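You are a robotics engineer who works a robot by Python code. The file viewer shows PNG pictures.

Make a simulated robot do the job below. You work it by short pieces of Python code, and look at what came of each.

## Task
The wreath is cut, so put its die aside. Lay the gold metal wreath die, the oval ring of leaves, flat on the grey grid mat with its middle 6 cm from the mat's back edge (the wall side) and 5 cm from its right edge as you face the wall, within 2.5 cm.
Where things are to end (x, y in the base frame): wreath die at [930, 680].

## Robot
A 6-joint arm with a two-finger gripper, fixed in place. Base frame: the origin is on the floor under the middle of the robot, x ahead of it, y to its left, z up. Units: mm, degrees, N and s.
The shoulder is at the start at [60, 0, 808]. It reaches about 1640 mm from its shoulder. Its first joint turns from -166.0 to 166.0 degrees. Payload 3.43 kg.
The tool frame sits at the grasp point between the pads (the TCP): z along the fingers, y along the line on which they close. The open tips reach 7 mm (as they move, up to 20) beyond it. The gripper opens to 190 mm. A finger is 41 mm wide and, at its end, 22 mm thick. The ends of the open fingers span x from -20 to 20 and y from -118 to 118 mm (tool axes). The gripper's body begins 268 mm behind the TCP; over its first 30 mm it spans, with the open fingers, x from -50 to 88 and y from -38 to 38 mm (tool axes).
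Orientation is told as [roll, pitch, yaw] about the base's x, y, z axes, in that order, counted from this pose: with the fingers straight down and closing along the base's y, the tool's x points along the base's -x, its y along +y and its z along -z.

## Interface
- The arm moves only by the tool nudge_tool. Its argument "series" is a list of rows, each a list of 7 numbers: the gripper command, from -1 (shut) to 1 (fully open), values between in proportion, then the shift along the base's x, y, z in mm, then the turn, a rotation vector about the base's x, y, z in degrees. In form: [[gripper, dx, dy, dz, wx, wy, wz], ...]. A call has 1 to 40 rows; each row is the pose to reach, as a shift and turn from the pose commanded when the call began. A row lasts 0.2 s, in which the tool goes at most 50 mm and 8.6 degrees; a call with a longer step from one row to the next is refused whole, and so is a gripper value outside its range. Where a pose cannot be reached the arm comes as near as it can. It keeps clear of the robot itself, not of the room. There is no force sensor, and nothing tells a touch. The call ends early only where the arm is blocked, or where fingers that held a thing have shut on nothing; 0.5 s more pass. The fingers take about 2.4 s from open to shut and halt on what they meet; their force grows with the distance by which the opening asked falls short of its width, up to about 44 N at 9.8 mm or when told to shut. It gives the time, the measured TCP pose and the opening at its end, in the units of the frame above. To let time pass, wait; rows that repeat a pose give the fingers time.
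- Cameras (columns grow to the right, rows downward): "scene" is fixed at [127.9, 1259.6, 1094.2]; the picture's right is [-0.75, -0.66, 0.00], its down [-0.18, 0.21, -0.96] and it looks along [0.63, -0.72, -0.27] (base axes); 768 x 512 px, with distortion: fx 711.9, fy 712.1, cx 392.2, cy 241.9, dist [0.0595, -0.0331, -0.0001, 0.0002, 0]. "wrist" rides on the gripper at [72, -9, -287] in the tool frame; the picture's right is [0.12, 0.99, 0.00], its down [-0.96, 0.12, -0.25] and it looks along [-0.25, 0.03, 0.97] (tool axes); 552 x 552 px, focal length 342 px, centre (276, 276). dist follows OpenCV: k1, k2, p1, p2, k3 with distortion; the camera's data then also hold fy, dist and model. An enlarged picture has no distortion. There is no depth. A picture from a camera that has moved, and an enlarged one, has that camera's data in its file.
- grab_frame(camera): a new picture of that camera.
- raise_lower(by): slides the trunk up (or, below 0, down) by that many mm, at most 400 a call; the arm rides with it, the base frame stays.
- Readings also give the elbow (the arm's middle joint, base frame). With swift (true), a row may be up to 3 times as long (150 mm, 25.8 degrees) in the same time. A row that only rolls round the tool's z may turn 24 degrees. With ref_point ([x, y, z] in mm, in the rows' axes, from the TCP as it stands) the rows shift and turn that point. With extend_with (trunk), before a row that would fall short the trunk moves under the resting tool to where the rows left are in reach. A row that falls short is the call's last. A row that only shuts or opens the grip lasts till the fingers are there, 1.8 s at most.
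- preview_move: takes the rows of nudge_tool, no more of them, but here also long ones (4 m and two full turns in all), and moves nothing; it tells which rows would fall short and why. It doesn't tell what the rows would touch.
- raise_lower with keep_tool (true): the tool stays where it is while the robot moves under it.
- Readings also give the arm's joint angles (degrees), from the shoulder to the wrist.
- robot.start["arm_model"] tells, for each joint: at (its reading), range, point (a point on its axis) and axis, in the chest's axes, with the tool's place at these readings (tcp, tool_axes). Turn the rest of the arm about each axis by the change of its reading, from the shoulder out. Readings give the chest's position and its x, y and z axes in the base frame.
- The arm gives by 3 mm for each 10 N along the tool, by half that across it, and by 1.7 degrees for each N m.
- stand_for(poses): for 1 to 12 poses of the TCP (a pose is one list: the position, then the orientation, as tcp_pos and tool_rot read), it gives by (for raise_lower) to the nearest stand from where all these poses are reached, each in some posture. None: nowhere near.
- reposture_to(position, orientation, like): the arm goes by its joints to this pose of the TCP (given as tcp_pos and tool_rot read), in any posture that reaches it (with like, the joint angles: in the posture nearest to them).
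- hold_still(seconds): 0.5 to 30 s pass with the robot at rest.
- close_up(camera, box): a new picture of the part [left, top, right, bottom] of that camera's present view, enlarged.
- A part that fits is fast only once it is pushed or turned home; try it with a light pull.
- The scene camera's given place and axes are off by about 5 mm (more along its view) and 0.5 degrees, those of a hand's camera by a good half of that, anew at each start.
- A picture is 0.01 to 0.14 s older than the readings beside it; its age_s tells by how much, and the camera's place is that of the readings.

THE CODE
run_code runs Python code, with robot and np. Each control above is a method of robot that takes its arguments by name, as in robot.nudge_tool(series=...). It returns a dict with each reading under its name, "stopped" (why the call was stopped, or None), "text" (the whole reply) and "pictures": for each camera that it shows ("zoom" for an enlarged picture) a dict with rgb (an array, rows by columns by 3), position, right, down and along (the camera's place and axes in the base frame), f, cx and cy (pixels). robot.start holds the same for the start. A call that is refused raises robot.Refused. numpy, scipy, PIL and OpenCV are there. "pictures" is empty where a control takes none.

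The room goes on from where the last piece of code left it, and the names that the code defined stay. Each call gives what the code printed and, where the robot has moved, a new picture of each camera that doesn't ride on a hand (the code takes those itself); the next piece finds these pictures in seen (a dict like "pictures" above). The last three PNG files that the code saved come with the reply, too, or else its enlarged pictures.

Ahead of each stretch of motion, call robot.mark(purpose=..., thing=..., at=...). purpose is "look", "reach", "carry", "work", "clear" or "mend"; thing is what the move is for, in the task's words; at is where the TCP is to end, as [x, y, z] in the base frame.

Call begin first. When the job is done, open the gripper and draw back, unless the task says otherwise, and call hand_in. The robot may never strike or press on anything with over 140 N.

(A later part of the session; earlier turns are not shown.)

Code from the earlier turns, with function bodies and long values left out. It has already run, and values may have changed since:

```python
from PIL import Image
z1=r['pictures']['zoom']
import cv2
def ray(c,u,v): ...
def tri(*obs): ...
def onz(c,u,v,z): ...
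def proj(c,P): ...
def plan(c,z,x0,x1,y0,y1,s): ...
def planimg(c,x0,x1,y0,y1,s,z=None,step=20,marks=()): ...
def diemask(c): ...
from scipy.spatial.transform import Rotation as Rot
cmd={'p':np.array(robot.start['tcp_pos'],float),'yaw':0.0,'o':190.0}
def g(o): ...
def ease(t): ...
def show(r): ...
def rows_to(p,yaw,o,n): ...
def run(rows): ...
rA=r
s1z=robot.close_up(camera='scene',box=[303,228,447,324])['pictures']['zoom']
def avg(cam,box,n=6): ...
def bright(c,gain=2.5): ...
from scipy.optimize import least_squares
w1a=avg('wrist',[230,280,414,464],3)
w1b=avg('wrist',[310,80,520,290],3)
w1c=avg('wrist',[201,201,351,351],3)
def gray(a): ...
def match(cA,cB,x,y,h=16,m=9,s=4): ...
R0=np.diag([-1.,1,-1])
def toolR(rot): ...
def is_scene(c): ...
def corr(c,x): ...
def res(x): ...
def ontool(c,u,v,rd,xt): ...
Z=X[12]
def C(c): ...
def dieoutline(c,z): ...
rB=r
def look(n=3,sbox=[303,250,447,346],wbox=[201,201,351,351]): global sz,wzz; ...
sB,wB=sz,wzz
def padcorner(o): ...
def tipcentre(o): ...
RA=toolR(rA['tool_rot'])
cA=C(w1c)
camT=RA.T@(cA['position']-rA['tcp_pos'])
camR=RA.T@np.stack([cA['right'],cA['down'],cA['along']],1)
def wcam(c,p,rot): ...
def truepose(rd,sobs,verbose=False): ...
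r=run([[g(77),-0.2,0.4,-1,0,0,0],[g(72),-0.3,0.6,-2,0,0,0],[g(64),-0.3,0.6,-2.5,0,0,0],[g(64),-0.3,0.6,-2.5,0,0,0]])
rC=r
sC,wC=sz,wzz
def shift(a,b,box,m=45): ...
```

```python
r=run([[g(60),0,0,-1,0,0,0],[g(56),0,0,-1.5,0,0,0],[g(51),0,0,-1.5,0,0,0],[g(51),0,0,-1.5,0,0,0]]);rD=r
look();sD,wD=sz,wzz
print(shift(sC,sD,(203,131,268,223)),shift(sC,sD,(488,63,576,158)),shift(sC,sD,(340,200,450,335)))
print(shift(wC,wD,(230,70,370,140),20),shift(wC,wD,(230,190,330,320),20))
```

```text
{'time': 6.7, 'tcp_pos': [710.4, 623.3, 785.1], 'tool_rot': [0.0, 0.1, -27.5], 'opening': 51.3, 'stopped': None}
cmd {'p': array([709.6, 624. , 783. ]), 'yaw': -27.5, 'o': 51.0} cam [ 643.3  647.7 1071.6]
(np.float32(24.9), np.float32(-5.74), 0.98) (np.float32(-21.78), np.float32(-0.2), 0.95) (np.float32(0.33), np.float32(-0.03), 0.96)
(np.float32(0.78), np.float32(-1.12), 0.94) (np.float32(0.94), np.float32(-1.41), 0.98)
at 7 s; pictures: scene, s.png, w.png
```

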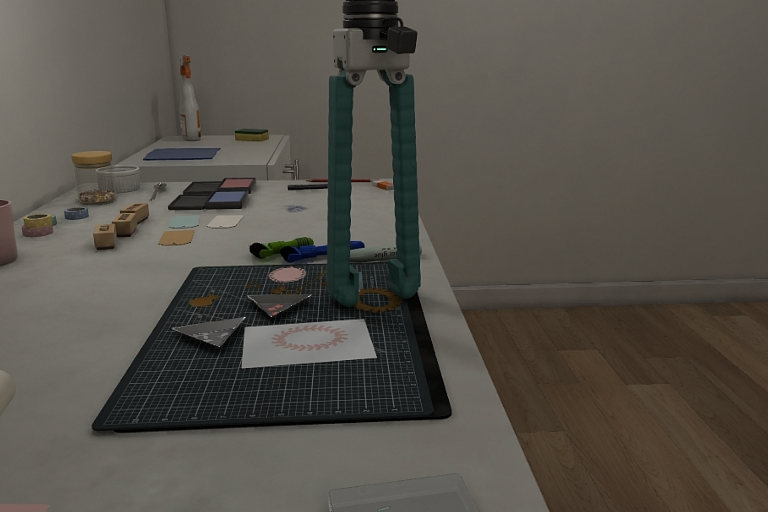

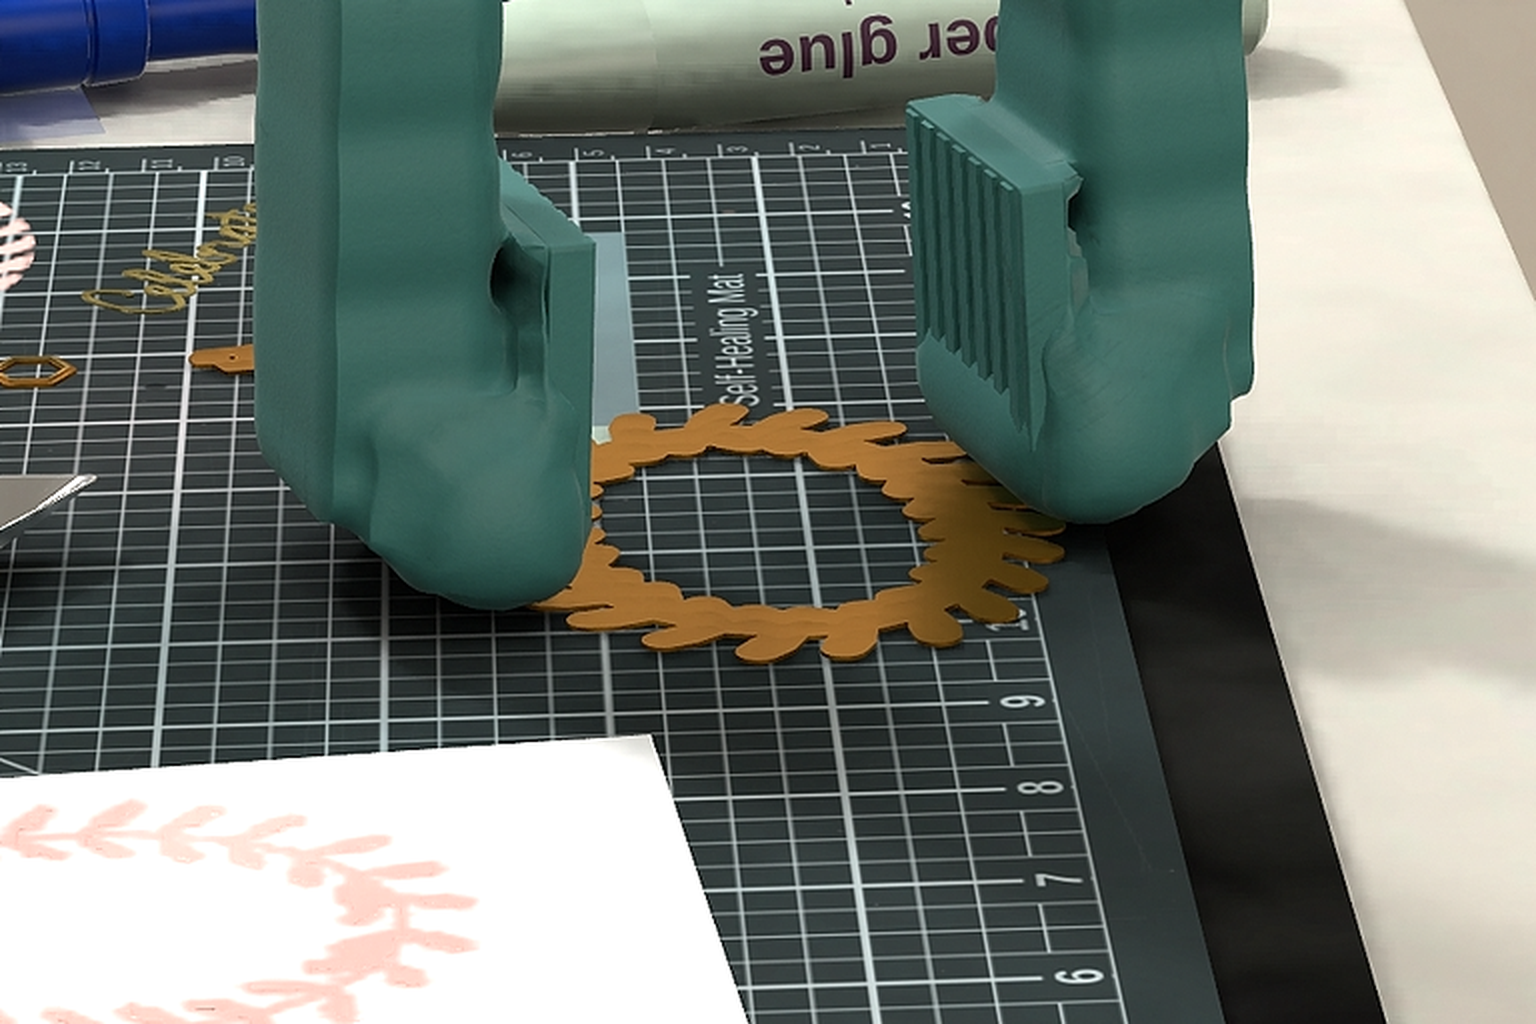

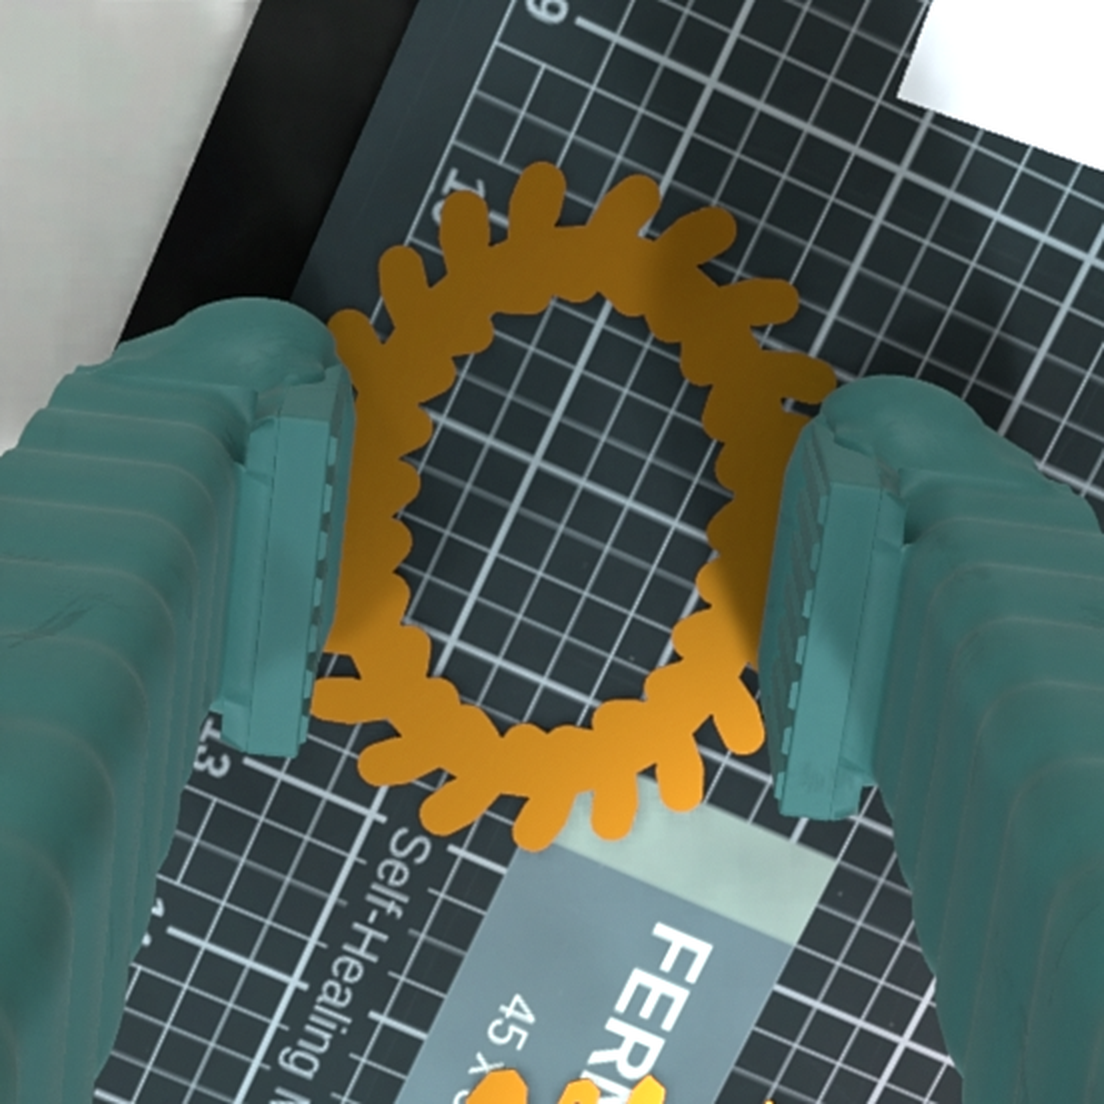

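```python
q=truepose(rD,[(-1,-1,sD,905/2,107/2),(1,-1,sD,1019/2,191/2),(1,1,sD,595/2,246/2)])
import matplotlib; 
```

```text
pose [709.88 622.98 785.85   0.02  -0.03 -27.42] n 6 rms 0.4 tip z 765.98
Traceback (most recent call last):
  File "code18", line 2, in <module>
    import matplotlib;
    ^^^^^^^^^^^^^^^^^
ModuleNotFoundError: No module named 'matplotlib'
at 7 s; pictures: 138_zoom.png, 139_zoom.png
```

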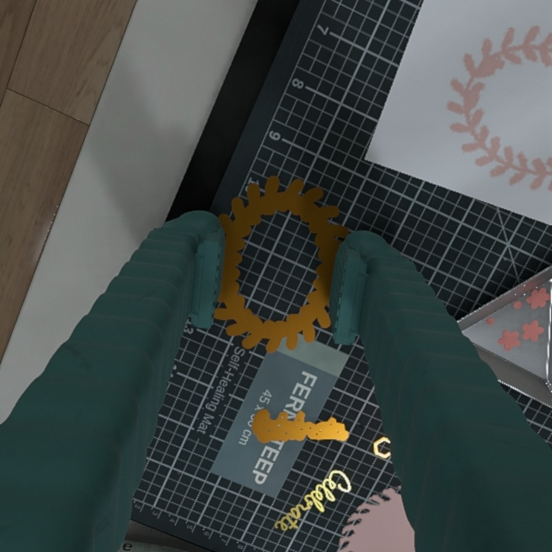

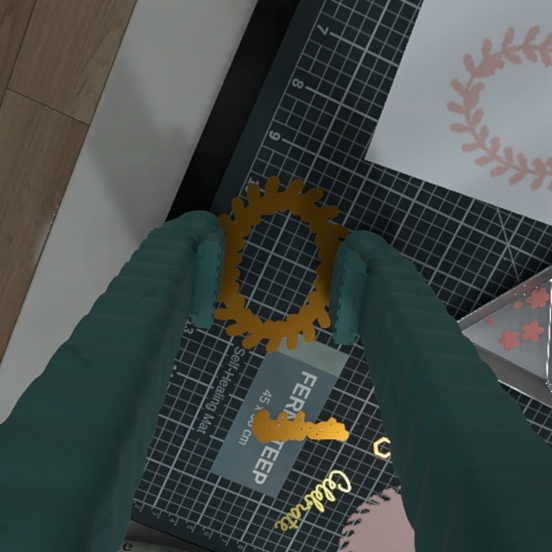

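```python
PB,cB,elB=dieoutline(wB,Z+1);L=(PB-cB)*1.004
def vcontact(Lp,psi,us,side,Rr=10.8):
    u=np.array([np.cos(np.radians(psi)),np.sin(np.radians(psi))]);v=np.array([u[1],-u[0]])*side
    a=Lp@u;b=Lp@v
    du=np.maximum(0,np.maximum(us-a,a-(us+19)));ok=du<Rr
    h=np.where(ok,b+np.sqrt(np.maximum(Rr**2-du**2,0)),-1e3);i=h.argmax()
    far=np.abs(a-a[i])>6;j=np.where(far,h,-1e3).argmax()
    return h[i],a[i],np.degrees(np.arcsin(du[i]/Rr)),h[i]-h[j]
for psi in range(138,172,3):
    out=[]
    for side in(1,-1):
        U=np.arange(10,30,0.25);gp=np.array([vcontact(L,psi,u,side)[3] for u in U])
        out.append([(float(U[i]),round(float(vcontact(L,psi,U[i],side)[0]),1),round(float(vcontact(L,psi,U[i]-.5,side)[2])),round(float(vcontact(L,psi,U[i]+.5,side)[2]))) for i in range(1,len(U)-1) if gp[i]<gp[i-1] and gp[i]<=gp[i+1] and gp[i]<0.3])
    print(psi,out)
```

```text
138 [[(19.75, 40.7, 36, 0)], [(21.25, 42.7, 38, 0)]]
141 [[(17.5, 41.7, 33, 0), (28.75, 37.3, 47, 12)], [(12.0, 45.1, 26, 0), (23.5, 41.4, 41, 2)]]
144 [[(15.25, 42.6, 30, 0), (26.75, 38.7, 44, 9)], [(14.5, 44.3, 30, 0), (25.75, 40.1, 45, 6)]]
147 [[(12.75, 43.5, 25, 0), (24.75, 40.1, 39, 7)], [(17.0, 43.4, 32, 0), (27.75, 38.7, 47, 8)]]
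150 [[(22.5, 41.3, 38, 3)], [(19.25, 42.4, 35, 1)]]
153 [[(20.25, 42.5, 35, 0)], [(21.5, 41.3, 38, 4)]]
156 [[(18.0, 43.5, 32, 0)], [(10.25, 44.4, 24, 0), (23.75, 40.1, 42, 8)]]
159 [[(15.5, 44.4, 28, 0), (28.25, 39.4, 47, 3)], [(13.0, 43.7, 26, 0), (25.75, 38.8, 44, 10)]]
162 [[(13.0, 45.3, 24, 0), (26.25, 40.8, 43, 1)], [(15.25, 42.9, 29, 0), (27.75, 37.4, 47, 13)]]
165 [[(24.0, 42.2, 40, 0)], [(17.5, 42.0, 32, 0), (29.5, 36.1, 50, 15)]]
168 [[(21.5, 43.5, 37, 0)], [(19.75, 41.0, 35, 2)]]
171 [[(19.25, 44.6, 34, 0)], [(11.5, 43.6, 35, 0), (22.0, 39.8, 39, 5)]]
at 7 s; pictures: none, as the robot has not moved
```

```python
N=np.array([1,1,0])/np.sqrt(2);E=np.array([1,-1,0])/np.sqrt(2)
robot.mark(purpose='work',thing='wreath die',at=[639.5,552.7,783])
rows=[[g(42),0,0,1.5,0,0,0],[g(33),0,0,2.2,0,0,0],[g(33),0,0,2.3,0,0,0]]
for i in range(1,7):
    s=ease(i/6);d=-N*12*s
    rows.append([g(33),float(d[0]),float(d[1]),2.3,0,0,float(18*s)])
rE=run(rows)
look(sbox=[320,250,464,346]);sE,wE=sz,wzz
def matshift():
    c=avg('scene',[140,220,440,420],2);out=[]
    for x,y in [(596,748),(686,853),(897,625),(960,700),(560,790)]:
        p,mx=match(C(z1),C(c),x,y,m=4);out.append((None if p is None else np.round(p[:2]-[x,y],2),round(mx,2)))
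    print('mat shift',out)
matshift()
```

```text
{'time': 9.3, 'tcp_pos': [701.0, 614.4, 785.6], 'tool_rot': [0.1, -0.2, -9.7], 'opening': 32.8, 'stopped': None}
cmd {'p': array([701.11, 615.51, 785.3 ]), 'yaw': -9.5, 'o': 33.0} cam [ 628.1  617.9 1073.8]
mat shift [(array([-0.01, -0.04]), 1.0), (array([-0.  , -0.08]), 1.0), (array([-0.04, -0.04]), 1.0), (array([-0.09, -0.1 ]), 0.99), (array([-0.04, -0.09]), 0.99)]
at 9 s; pictures: scene, s.png, w.png
```

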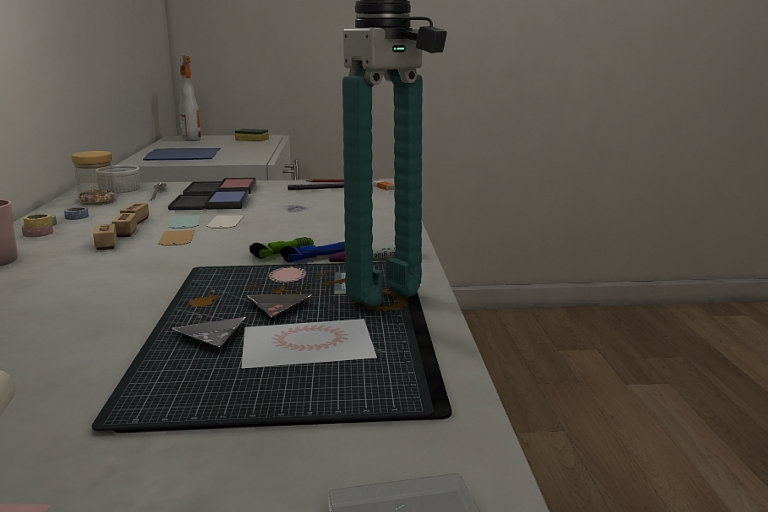

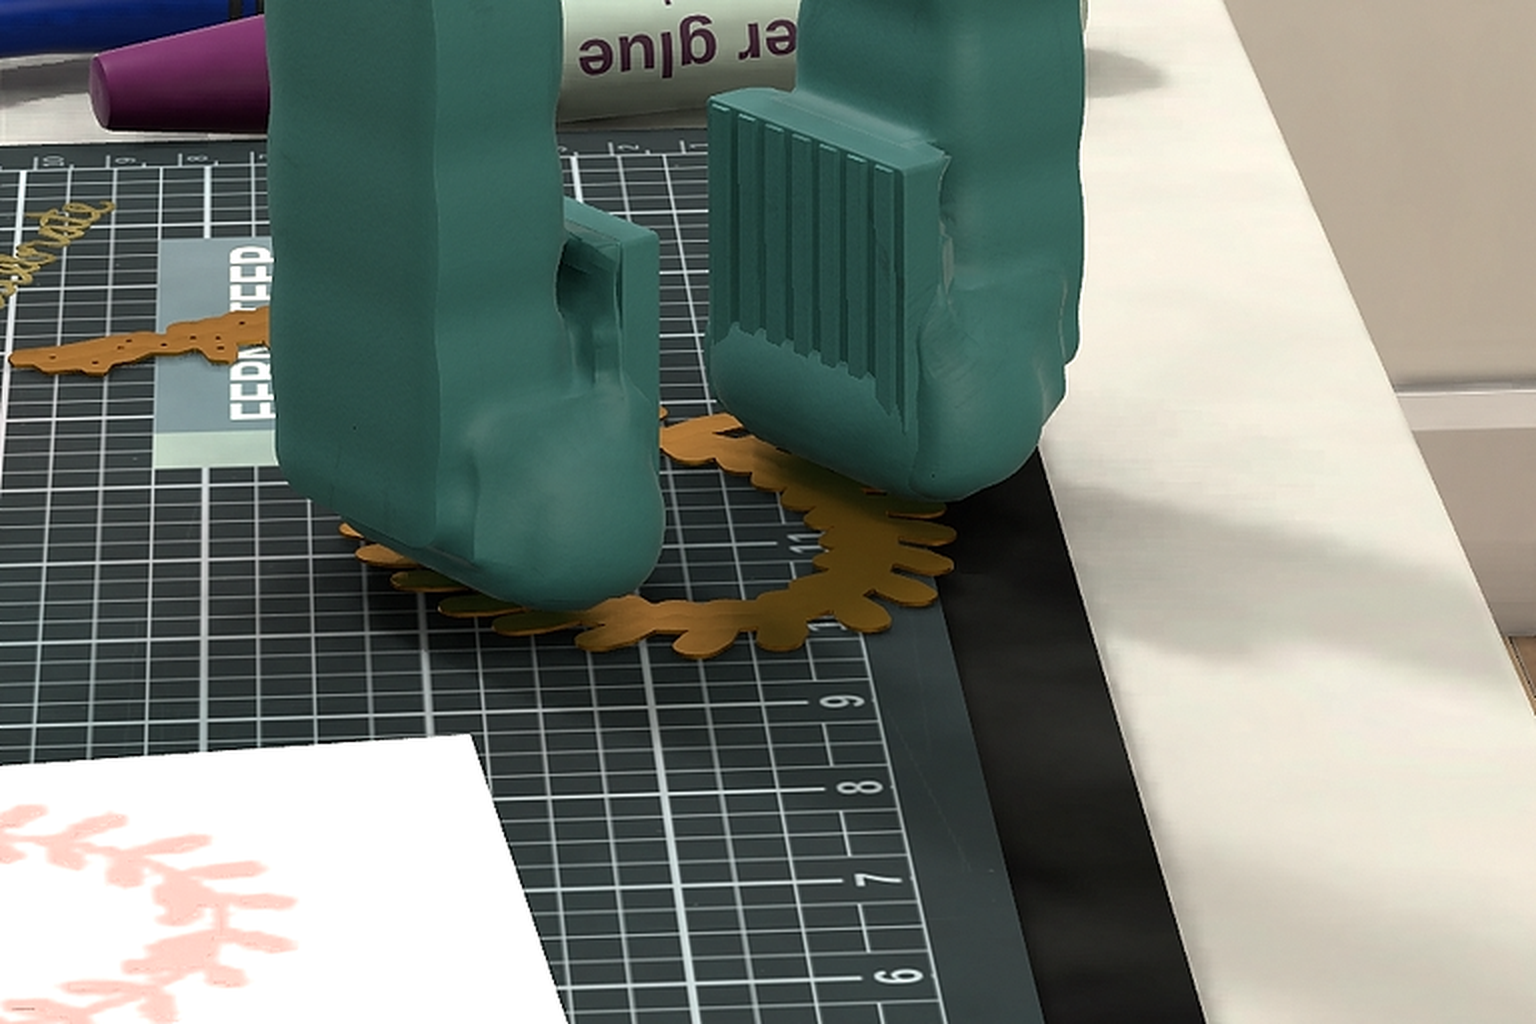

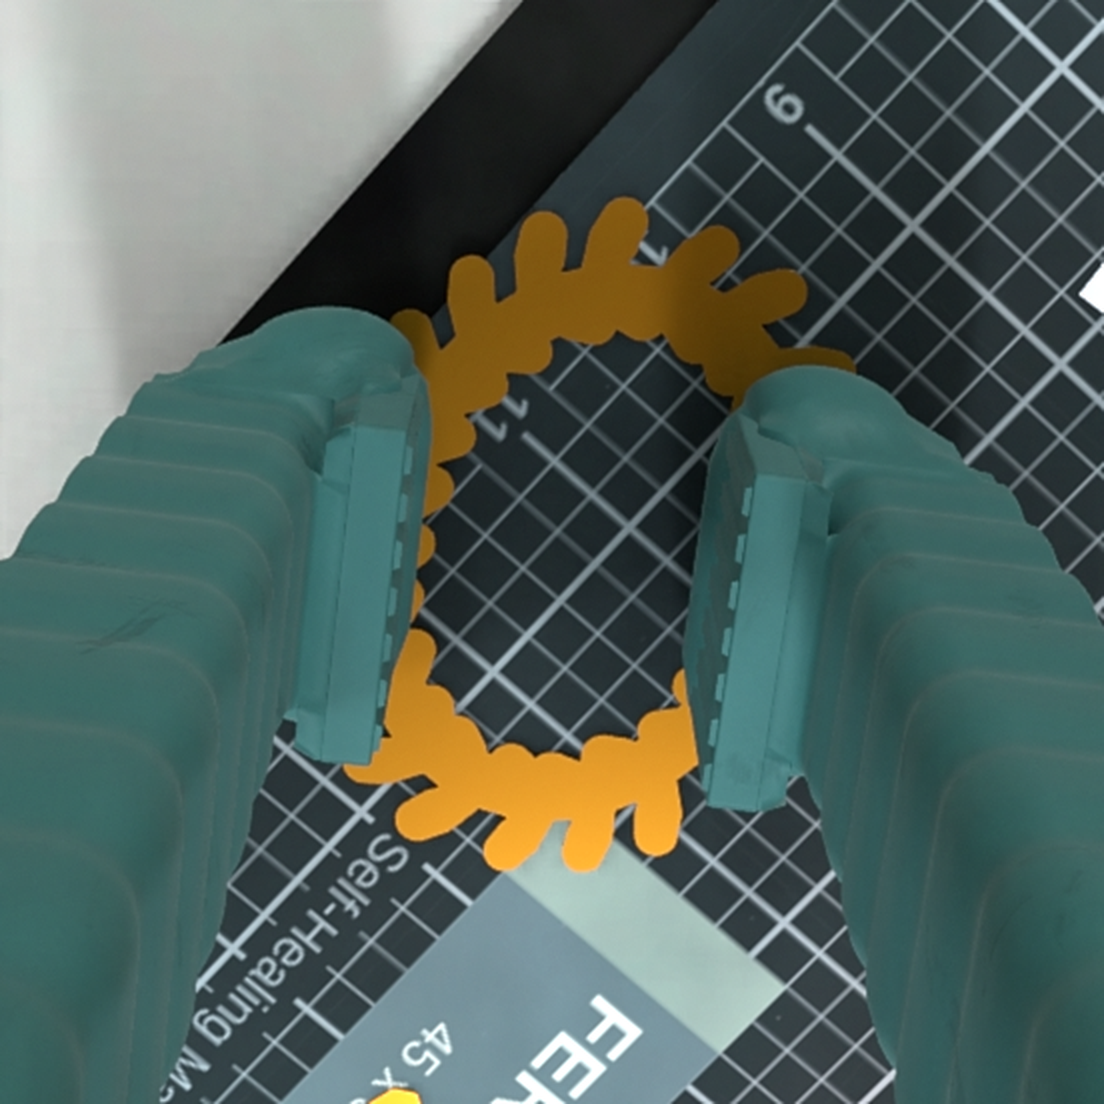

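```python
from scipy.spatial import cKDTree
def goldmask(c):
    hsv=cv2.cvtColor(c['rgb'],cv2.COLOR_RGB2HSV)
    return ((hsv[...,0]>8)&(hsv[...,0]<34)&(hsv[...,1]>165)&(hsv[...,2]>35)).astype(np.uint8),hsv
def edgepts(c,z,cam=None):
    m,hsv=goldmask(c)
    fing=cv2.morphologyEx(((hsv[...,0]>70)&(hsv[...,0]<98)&(hsv[...,1]>85)&(hsv[...,2]>45)).astype(np.uint8),cv2.MORPH_OPEN,np.ones((7,7)))
    fing=cv2.dilate(fing,np.ones((11,11)))
    cs,_=cv2.findContours(m,cv2.RETR_LIST,cv2.CHAIN_APPROX_NONE)
    uv=np.concatenate([k[:,0] for k in cs if len(k)>60]);uv=uv[fing[uv[:,1],uv[:,0]]==0]
    k=C(c) if cam is None else cam
    return np.array([onz(k,u,v,z)[:2] for u,v in uv])
T=edgepts(wB,Z+1)-cB;T=T[np.linalg.norm(T,axis=1)<48]*1.004;tree=cKDTree(T)
def rot2(a): a=np.radians(a);return np.array([[np.cos(a),-np.sin(a)],[np.sin(a),np.cos(a)]])
def diepose(c,z,guess,a0,cam=None):
    P=edgepts(c,z,cam);P=P[np.linalg.norm(P-guess[:2],axis=1)<58][::2];best=None
    for da in range(-30,31,6):
      for off in [(0,0),(4,4),(-4,4),(4,-4),(-4,-4)]:
        s=least_squares(lambda q:tree.query((P-q[:2])@rot2(q[2]))[0],[guess[0]+off[0],guess[1]+off[1],a0+da],loss='soft_l1',f_scale=0.4,max_nfev=40)
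        if best is None or s.cost<best.cost: best=s
    print('die',best.x,'n',round(best.x[:2]@N[:2],1),'e',round(best.x[:2]@E[:2],1),'med',np.median(best.fun).round(2));return best.x
dE=diepose(wE,Z+1,cmd['p'],18);diepose(sE,Z+1,cmd['p'],18);diepose(wD,Z+1,np.array([709.5,623.5]),0)
```

```text
die [703.89 618.16   8.12] n 934.8 e 60.6 med 0.15
die [704.06 617.11   8.05] n 934.2 e 61.5 med 0.39
die [708.95 623.49  -0.18] n 942.2 e 60.4 med 0.15
at 9 s; pictures: none, as the robot has not moved
```

```python
rows=[[g(33),0,0,-1.6,0,0,0]]
n=13
for i in range(1,n+1):
    s=ease(i/n);d=-N*22*s**1.5
    rows.append([g(33),float(d[0]),float(d[1]),-1.6,0,0,float(65*s)])
rF=run(rows)
look(sbox=[330,250,474,346]);sF,wF=sz,wzz
matshift()
dF=diepose(wF,Z+1,cmd['p'],60);diepose(sF,Z+1,cmd['p'],60)
```

```text
{'time': 12.4, 'tcp_pos': [686.7, 599.4, 785.7], 'tool_rot': [0.0, -0.3, 55.4], 'opening': 32.8, 'stopped': None}
cmd {'p': array([685.56, 599.96, 783.7 ]), 'yaw': 55.5, 'o': 33.0} cam [ 651.8  533.9 1072.2]
mat shift [(array([-0.03, -0.11]), 1.0), (array([-0.02, -0.14]), 1.0), (array([-0.04, -0.08]), 1.0), (array([-0.02, -0.14]), 0.98), (array([-0.06, -0.15]), 0.99)]
die [688.42 607.72  57.42] n 916.5 e 57.1 med 0.18
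die [688.59 608.95  57.94] n 917.5 e 56.3 med 0.46
at 12 s; pictures: scene, s.png, w.png
```

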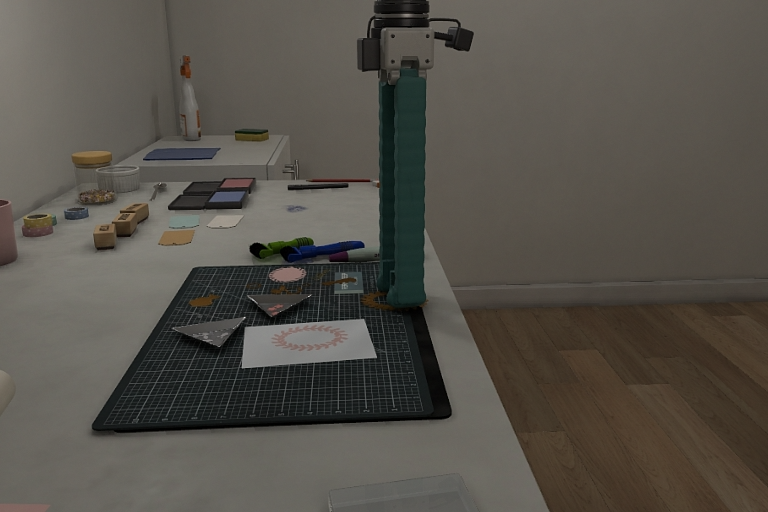

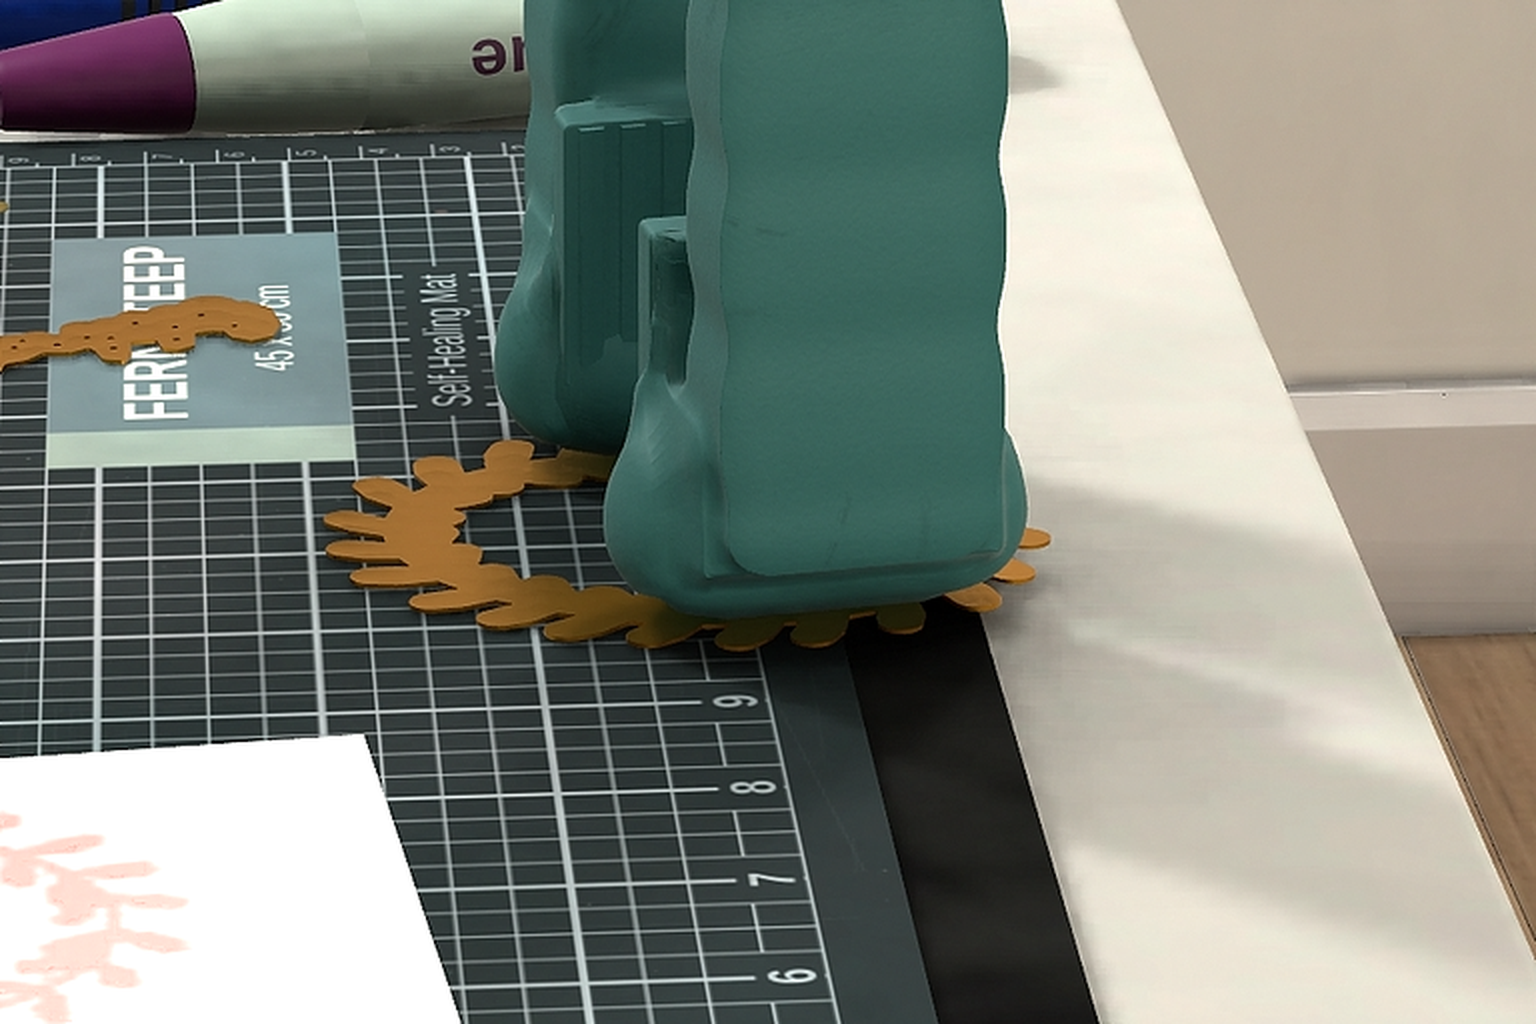

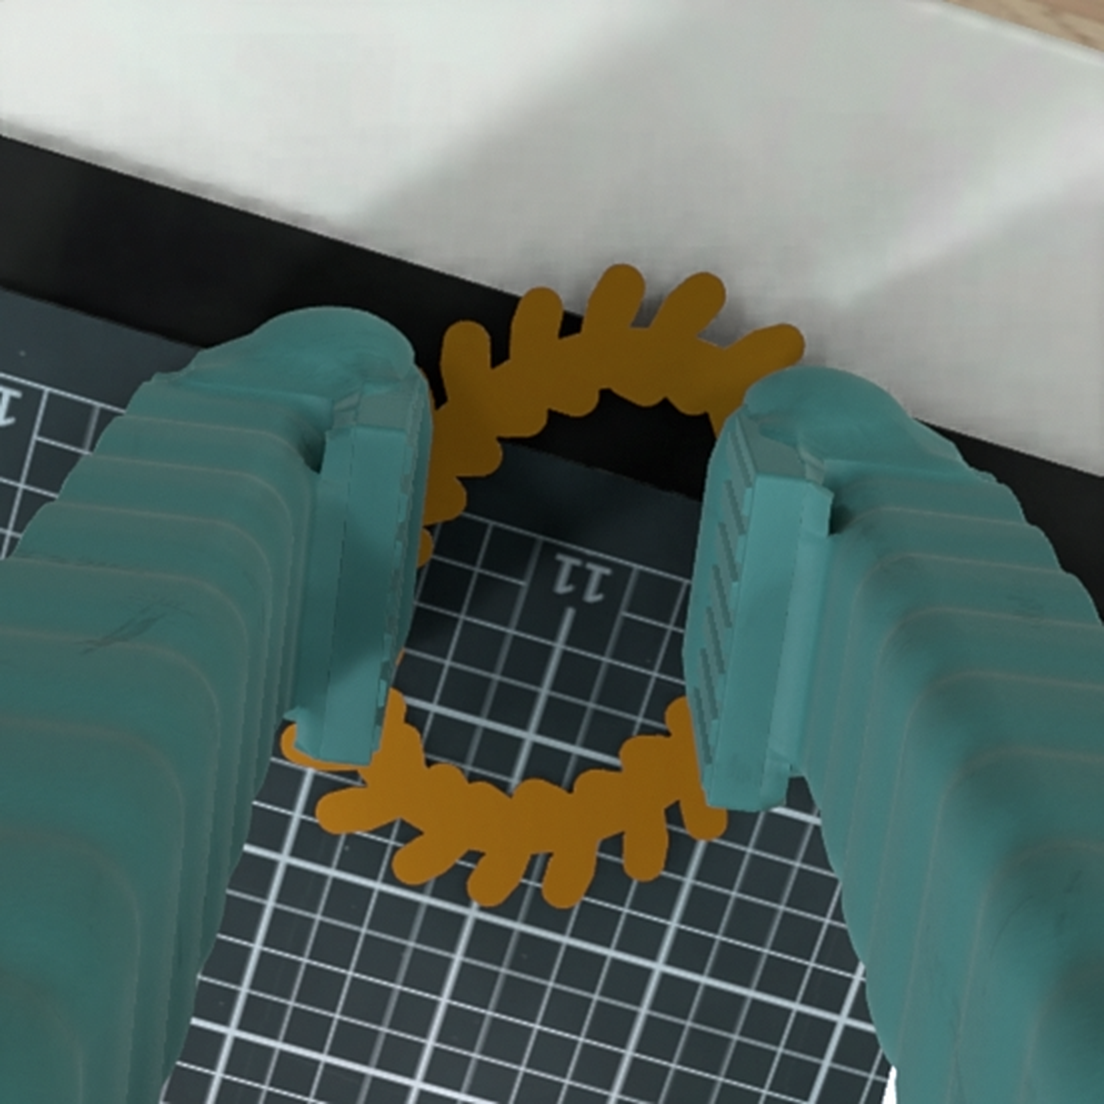

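```python
def hdie(nf,nc):
    if nf>=900.6: return 5.0,0.0
    s=min(5/(900.6-max(nc-43.5,835.8)),2/16)
    return 5-s*(900.6-nf),np.degrees(np.arctan(s))
rows=[];n=11;nf0=909.3
for i in range(1,n+1):
    d=62*ease(i/n);nf=nf0-d;h,sl=hdie(nf,nf+7.5+0.08*d)
    t=float(np.interp(nf,[846,880,893,905],[4.0,5,4,0]))
    p=-N*(d+9*np.sin(np.radians(t)));w=E*t
    rows.append([g(33),float(p[0]),float(p[1]),float(h-5),float(w[0]),float(w[1]),0.0])
print(np.array(rows))
cmd['R']=Rot.from_euler('z',cmd['yaw'],degrees=True)
def run(rows):
    r=robot.nudge_tool(series=rows)
    cmd['p']=cmd['p']+np.array(rows[-1][1:4]);cmd['R']=Rot.from_rotvec(rows[-1][4:7],degrees=True)*cmd['R'];cmd['o']=(rows[-1][0]+1)*95
    cmd['yaw']=cmd['R'].as_euler('xyz',degrees=True)
    show(r);return r
rG=run(rows)
look(sbox=[360,250,504,346]);sG,wG=sz,wzz
matshift()
dG=diepose(wG,Z-2.3,cmd['p']+N*10,57)
```

```text
[[ -0.65  -0.89  -0.89   0.     0.    -0.     0.  ]
 [ -0.65  -3.5   -3.5    0.     0.15  -0.15   0.  ]
 [ -0.65  -7.8   -7.8   -0.25   1.51  -1.51   0.  ]
 [ -0.65 -13.27 -13.27  -1.07   2.93  -2.93   0.  ]
 [ -0.65 -19.33 -19.33  -1.73   3.39  -3.39   0.  ]
 [ -0.65 -25.57 -25.57  -2.23   3.41  -3.41   0.  ]
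 [ -0.65 -31.53 -31.53  -2.71   3.23  -3.23   0.  ]
 [ -0.65 -36.76 -36.76  -3.29   3.08  -3.08   0.  ]
 [ -0.65 -40.83 -40.83  -3.73   2.96  -2.96   0.  ]
 [ -0.65 -43.4  -43.4   -4.02   2.88  -2.88   0.  ]
 [ -0.65 -44.29 -44.29  -4.11   2.86  -2.86   0.  ]]
{'time': 14.8, 'tcp_pos': [643.8, 554.4, 780.5], 'tool_rot': [-0.7, -4.3, 55.4], 'opening': 32.8, 'stopped': None}
cmd {'p': array([641.27, 555.67, 779.59]), 'yaw': array([-0.74, -3.97, 55.53]), 'o': 33.0, 'R': Rotation.from_matrix(array([[ 0.56, -0.82, -0.05],
                            [ 0.82,  0.57, -0.05],
                            [ 0.07, -0.01,  1.  ]]))} cam [ 595.3  474.5 1061.7]
mat shift [(array([-0.08, -0.19]), 1.0), (array([-0.08, -0.22]), 1.0), (array([-0.09, -0.17]), 1.0), (array([-0.11, -0.24]), 0.98), (array([-0.1 , -0.25]), 0.99)]
die [673.59 593.39  58.31] n 895.9 e 56.7 med 0.35
at 15 s; pictures: scene, s.png, w.png
```

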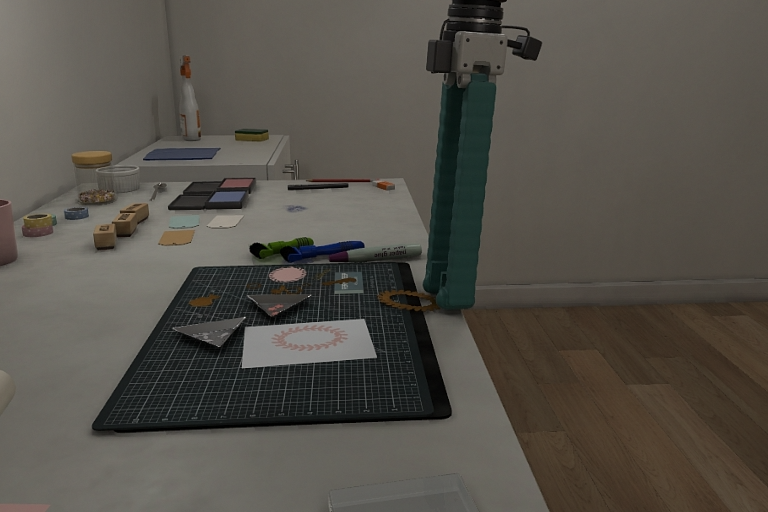

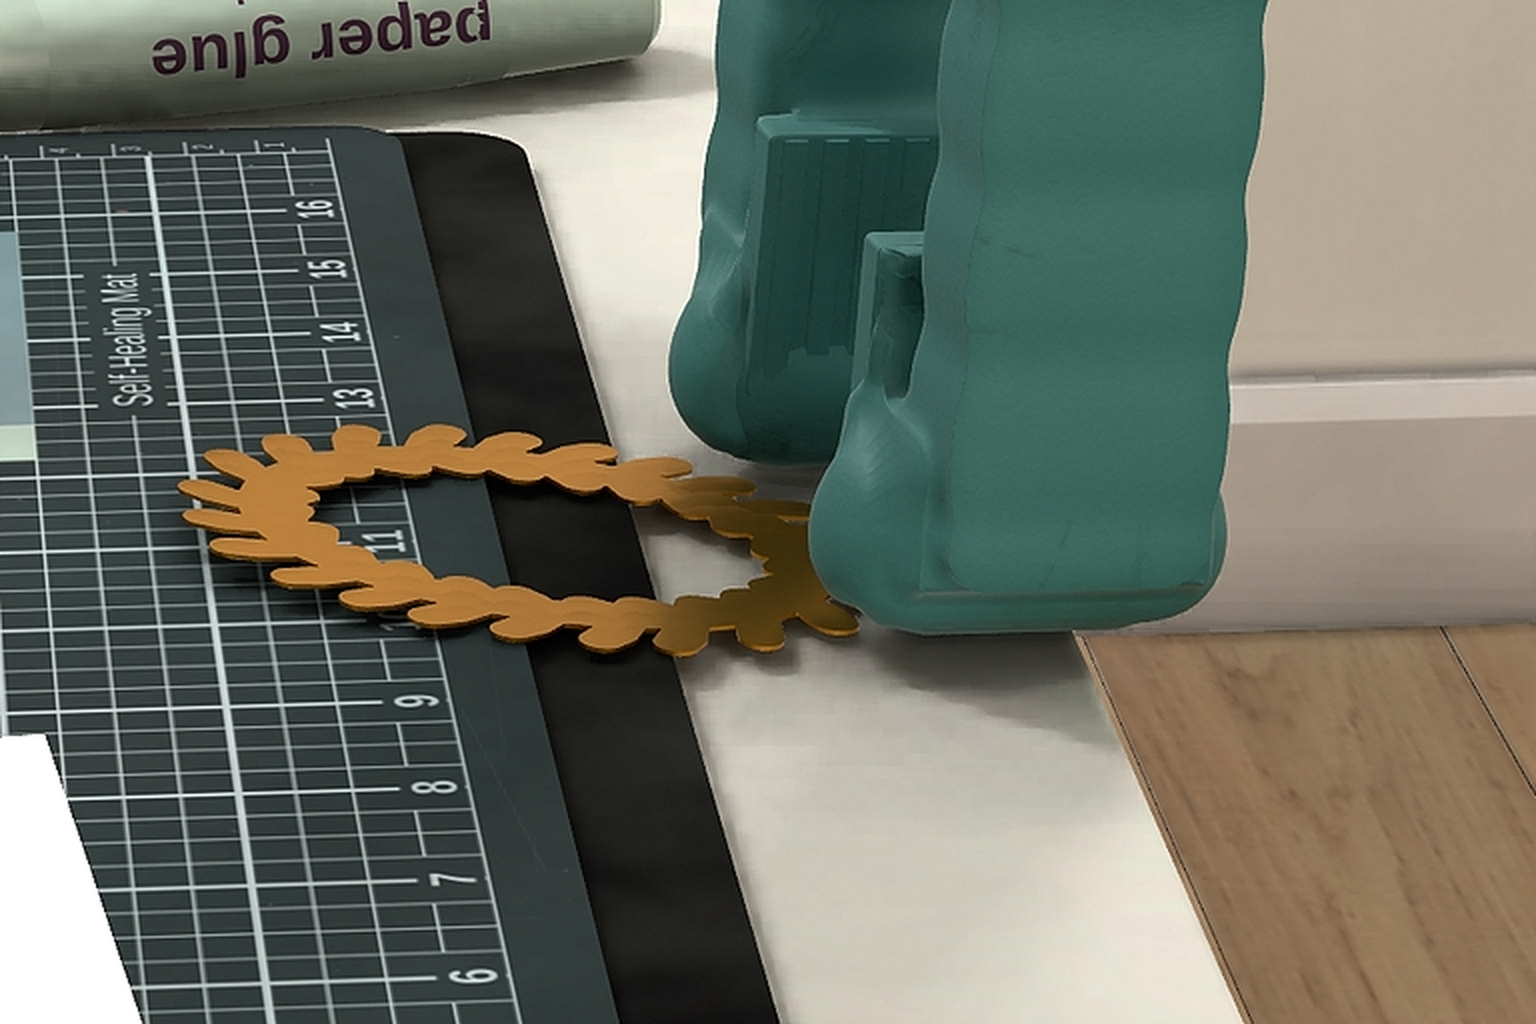

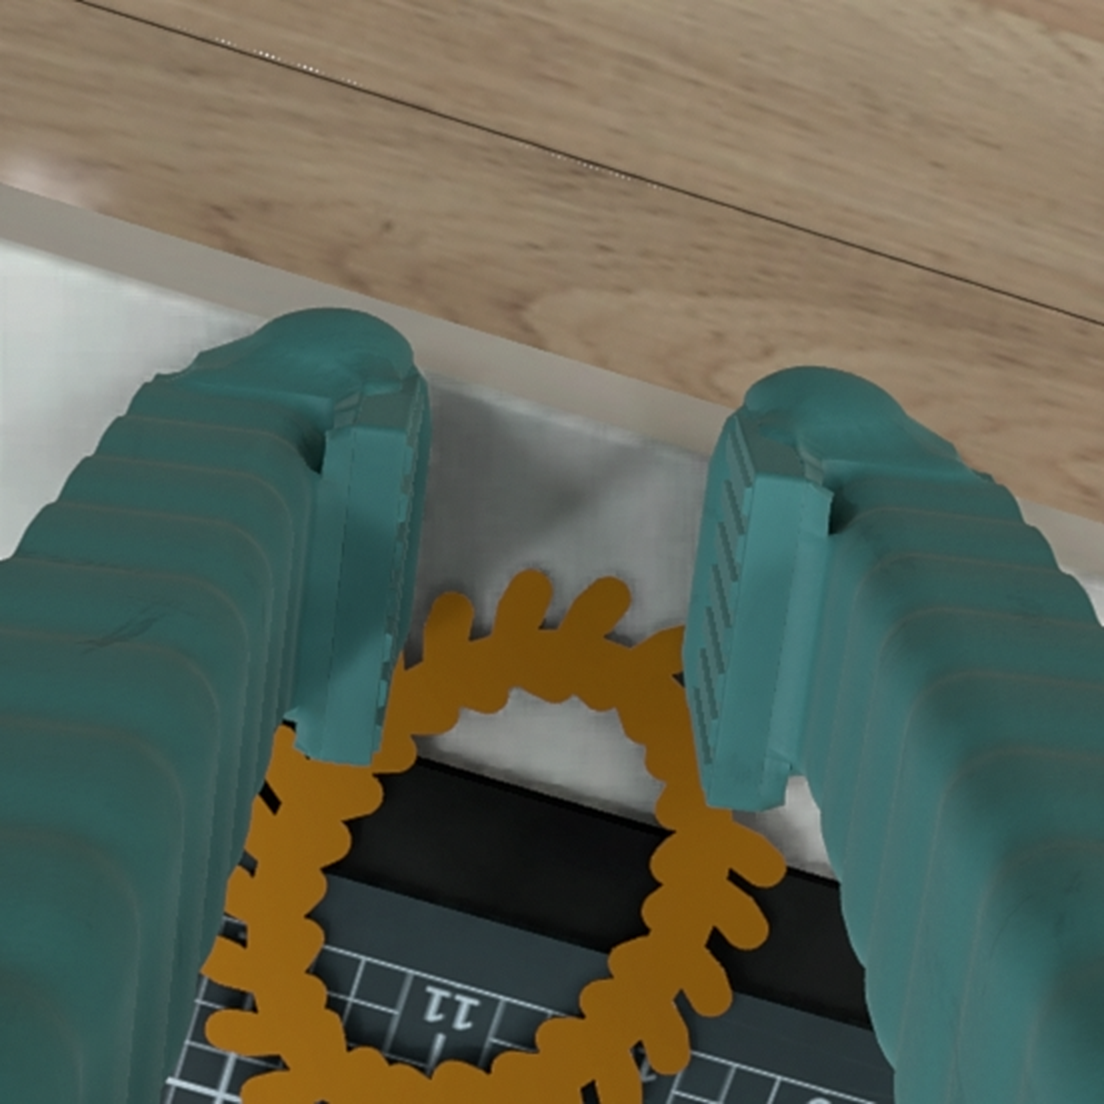

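```python
q=truepose(rG,[(-1,-1,sG,771/2,138/2)],True)
rdG={'tcp_pos':q[:3],'tool_rot':q[3:]}
def ontool_y(c,u,v,rd,yt):
    o,d=ray(C(c),u,v);Rm=toolR(rd['tool_rot']);o=Rm.T@(o-rd['tcp_pos']);d=Rm.T@d
    return o+d*(yt-o[1])/d[1]
for uv in [(810,535),(822,578),(850,608),(890,627),(930,632),(1000,633),(1080,630),(1130,626),(1190,607),(1215,578),(1227,535)]: print(uv,ontool_y(sG,uv[0]/2,uv[1]/2,rdG,27.4))
print(ontool_y(sG,669/2,365/2,rdG,-27.4))
wG2=avg('wrist',[190,240,350,400],3);kG=wcam(wG2,q[:3],q[3:])
def ne(p): return np.array([p@N,p@E,p[2]])
def planNE(c,z,n0,n1,e0,e1,s,slope=0,nref=835.8):
    Eg,Ng=np.meshgrid(np.arange(e0,e1,1/s),np.arange(n1,n0,-1/s))
    P=Ng[...,None]*N+Eg[...,None]*E;P[...,2]=z+slope*(Ng-nref)
    uv=proj(c,P).astype(np.float32);im=cv2.remap(bright(c,1.6),uv[...,0],uv[...,1],cv2.INTER_CUBIC)
    for x in range(int(np.ceil(e0/10))*10,int(e1),10):
        cv2.line(im,(int((x-e0)*s),0),(int((x-e0)*s),10),(255,0,0),1);cv2.putText(im,str(x),(int((x-e0)*s)-8,22),0,0.4,(255,0,0),1)
    for y in range(int(np.ceil(n0/10))*10,int(n1),10):
        cv2.line(im,(0,int((n1-y)*s)),(10,int((n1-y)*s)),(255,0,0),1);cv2.putText(im,str(y),(12,int((n1-y)*s)+4),0,0.4,(255,0,0),1)
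    return im
Image.fromarray(planNE(kG,Z+1,820,950,0,130,8,slope=0.104,nref=900.6)).save('p0.png')
k=wcam(wG,q[:3],q[3:])
print('table edge',[ne(onz(k,u/2,v/2,Z-5)) for u,v in [(0,238),(600,424),(1100,577)]])
print('black',[ne(onz(k,u/2,v/2,Z-2)) for u,v in [(430,765),(660,833)]],'mat',[ne(onz(k,u/2,v/2,Z)) for u,v in [(335,875),(600,950)]])
print('scene table edge',[ne(onz(C(sG),u/2,v/2,Z-5)) for u,v in [(1076,640),(1243,1022)]])
```

```text
790 590 None 0
808 562 None 0
775 625 None 0
835 600 None 0
858 635 None 0
596 748 None 0
678 680 [678.75 678.41 765.52] 0.958541214466095
686 850 None 0
690 770 None 0
660 750 [664.58 750.54 765.52] 0.05077299103140831
620 700 None 0
pose [642.9  554.95 781.69  -0.67  -4.35  55.49] n 1 rms 0.54 tip z 761.61
(810, 535) [-24.69  27.4    8.48]
(822, 578) [-22.7   27.4   13.87]
(850, 608) [-18.9  27.4  17.7]
(890, 627) [-13.72  27.4   20.21]
(930, 632) [-8.69 27.4  20.95]
(1000, 633) [ 0.05 27.4  21.29]
(1080, 630) [10.03 27.4  21.16]
(1130, 626) [16.28 27.4  20.8 ]
(1190, 607) [23.59 27.4  18.57]
(1215, 578) [26.35 27.4  14.97]
(1227, 535) [27.27 27.4   9.56]
[-25.62 -27.4    6.93]
table edge [array([835.07, 136.13, 760.52]), array([835.31,  60.52, 760.52]), array([835.27,  -4.87, 760.52])]
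black [array([883.84,  67.65, 763.52]), array([883.92,  36.89, 763.52])] mat [array([901.37,  75.03, 765.52]), array([901.17,  39.43, 765.52])]
scene table edge [array([835.24,  31.35, 760.52]), array([834.97, -76.22, 760.52])]
at 15 s; pictures: p0.png
```

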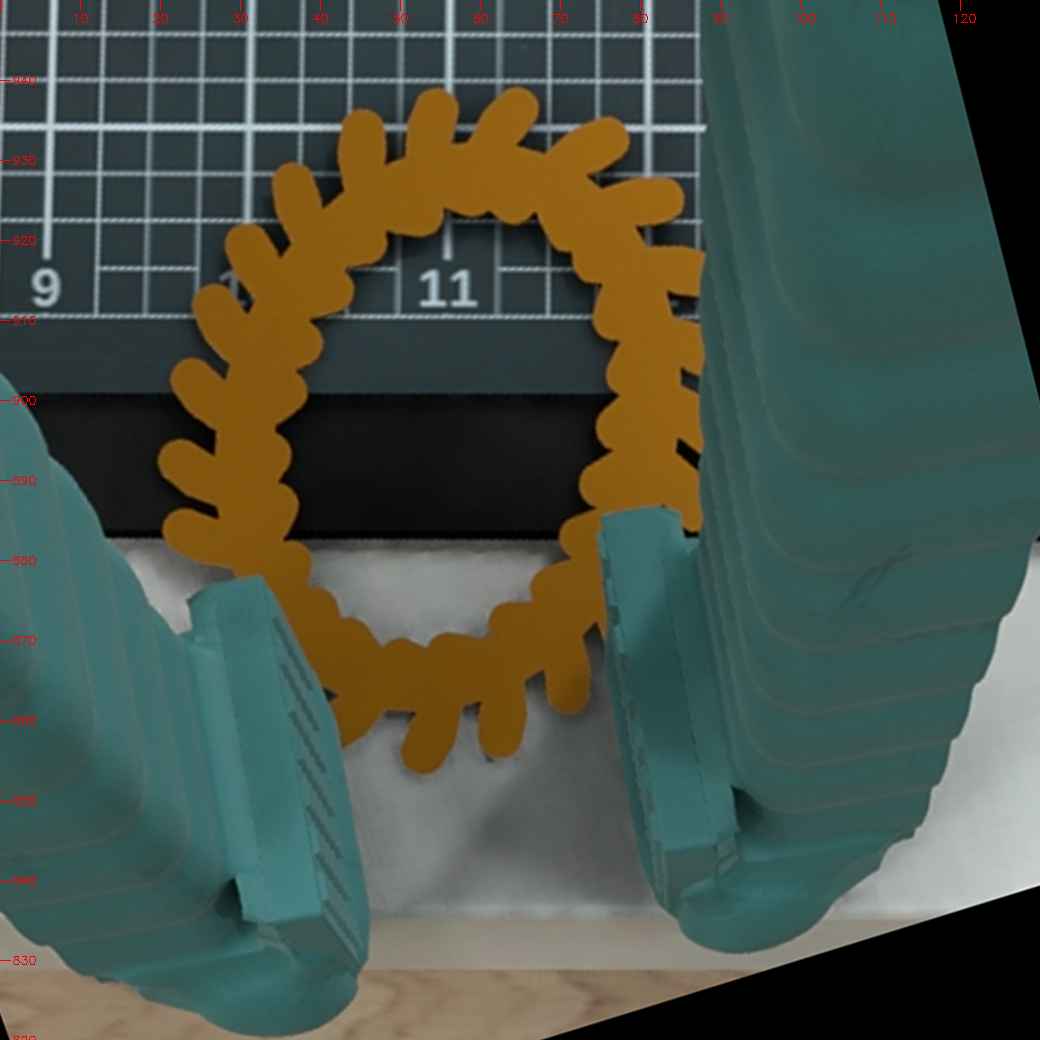

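```python
from scipy.spatial.transform import Slerp
def orient(yaw,tilt,roll=0): # tilt>0: hand's top leans toward the tool's +x
    return Rot.from_euler('z',yaw,degrees=True)*Rot.from_euler('x',roll,degrees=True)*Rot.from_euler('y',-tilt,degrees=True)
def TR(R): return R.as_matrix()@R0
OFF=E*1.2   # true - commanded
def row(o,ptrue,R):
    return [g(o),*map(float,np.array(ptrue)-OFF-cmd['p']),*map(float,(R*cmd['R'].inv()).as_rotvec(degrees=True))]
ref=np.array([14.7,27.4,9.08]);ZT=Z-5
Rh=orient(45,20,-1.5)
print('other tip higher by',(TR(Rh)@[0,-54.8,0])[2], TR(Rh)[:,2])
s0=cmd['p']+OFF+TR(cmd['R'])@ref;print(ne(s0))
s1=N*880+E*54+[0,0,ZT+11+3.4]
sl=Slerp([0,1],Rot.concatenate([cmd['R'],Rh]))
rows=[]
for s,hh in [(0.0,4),(0.08,9),(0.3,12),(0.58,13),(0.82,12),(0.96,9),(1,5.5),(1,3.4)]:
    R=sl(s);p=s0+(s1-s0)*s;p[2]=ZT+11+hh
    rows.append(row(33,p-TR(R)@ref,R))
print(np.array(rows));print(robot.preview_move(series=rows)['text'])
robot.mark(purpose='mend',thing='wreath die',at=list(map(float,s1-TR(Rh)@ref)))
rH=run(rows)
look(sbox=[360,250,504,346]);sH,wH=sz,wzz
print(ne(np.array(rH['tcp_pos'])+toolR(rH['tool_rot'])@ref))
```

```text
other tip higher by 1.4344967672714486 [ 0.26  0.22 -0.94]
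[827.6   37.47 769.16]
[[ -0.65   0.     0.     6.36   0.     0.     0.  ]
 [ -0.65   3.68   1.43  11.75   0.95  -0.87  -0.81]
 [ -0.65  13.72   5.33  15.76   3.55  -3.25  -3.03]
 [ -0.65  26.36  10.28  17.87   6.87  -6.29  -5.85]
 [ -0.65  37.06  14.52  17.69   9.72  -8.9   -8.28]
 [ -0.65  43.25  17.    15.1   11.37 -10.41  -9.69]
 [ -0.65  45.01  17.7   11.71  11.85 -10.85 -10.09]
 [ -0.65  45.01  17.7    9.61  11.85 -10.85 -10.09]]
every row is in reach
{'time': 16.7, 'tcp_pos': [685.6, 573.4, 788.7], 'tool_rot': [-1.5, -20.2, 45.7], 'opening': 32.8, 'stopped': None}
cmd {'p': array([686.28, 573.37, 789.2 ]), 'yaw': array([ -1.6 , -19.99,  45.55]), 'o': 33.0, 'R': Rotation.from_matrix(array([[ 0.66, -0.71, -0.26],
                            [ 0.67,  0.71, -0.22],
                            [ 0.34, -0.03,  0.94]]))} cam [ 571.3  452.8 1032.4]
[879.5   52.31 774.43]
at 17 s; pictures: scene, s.png, w.png
```

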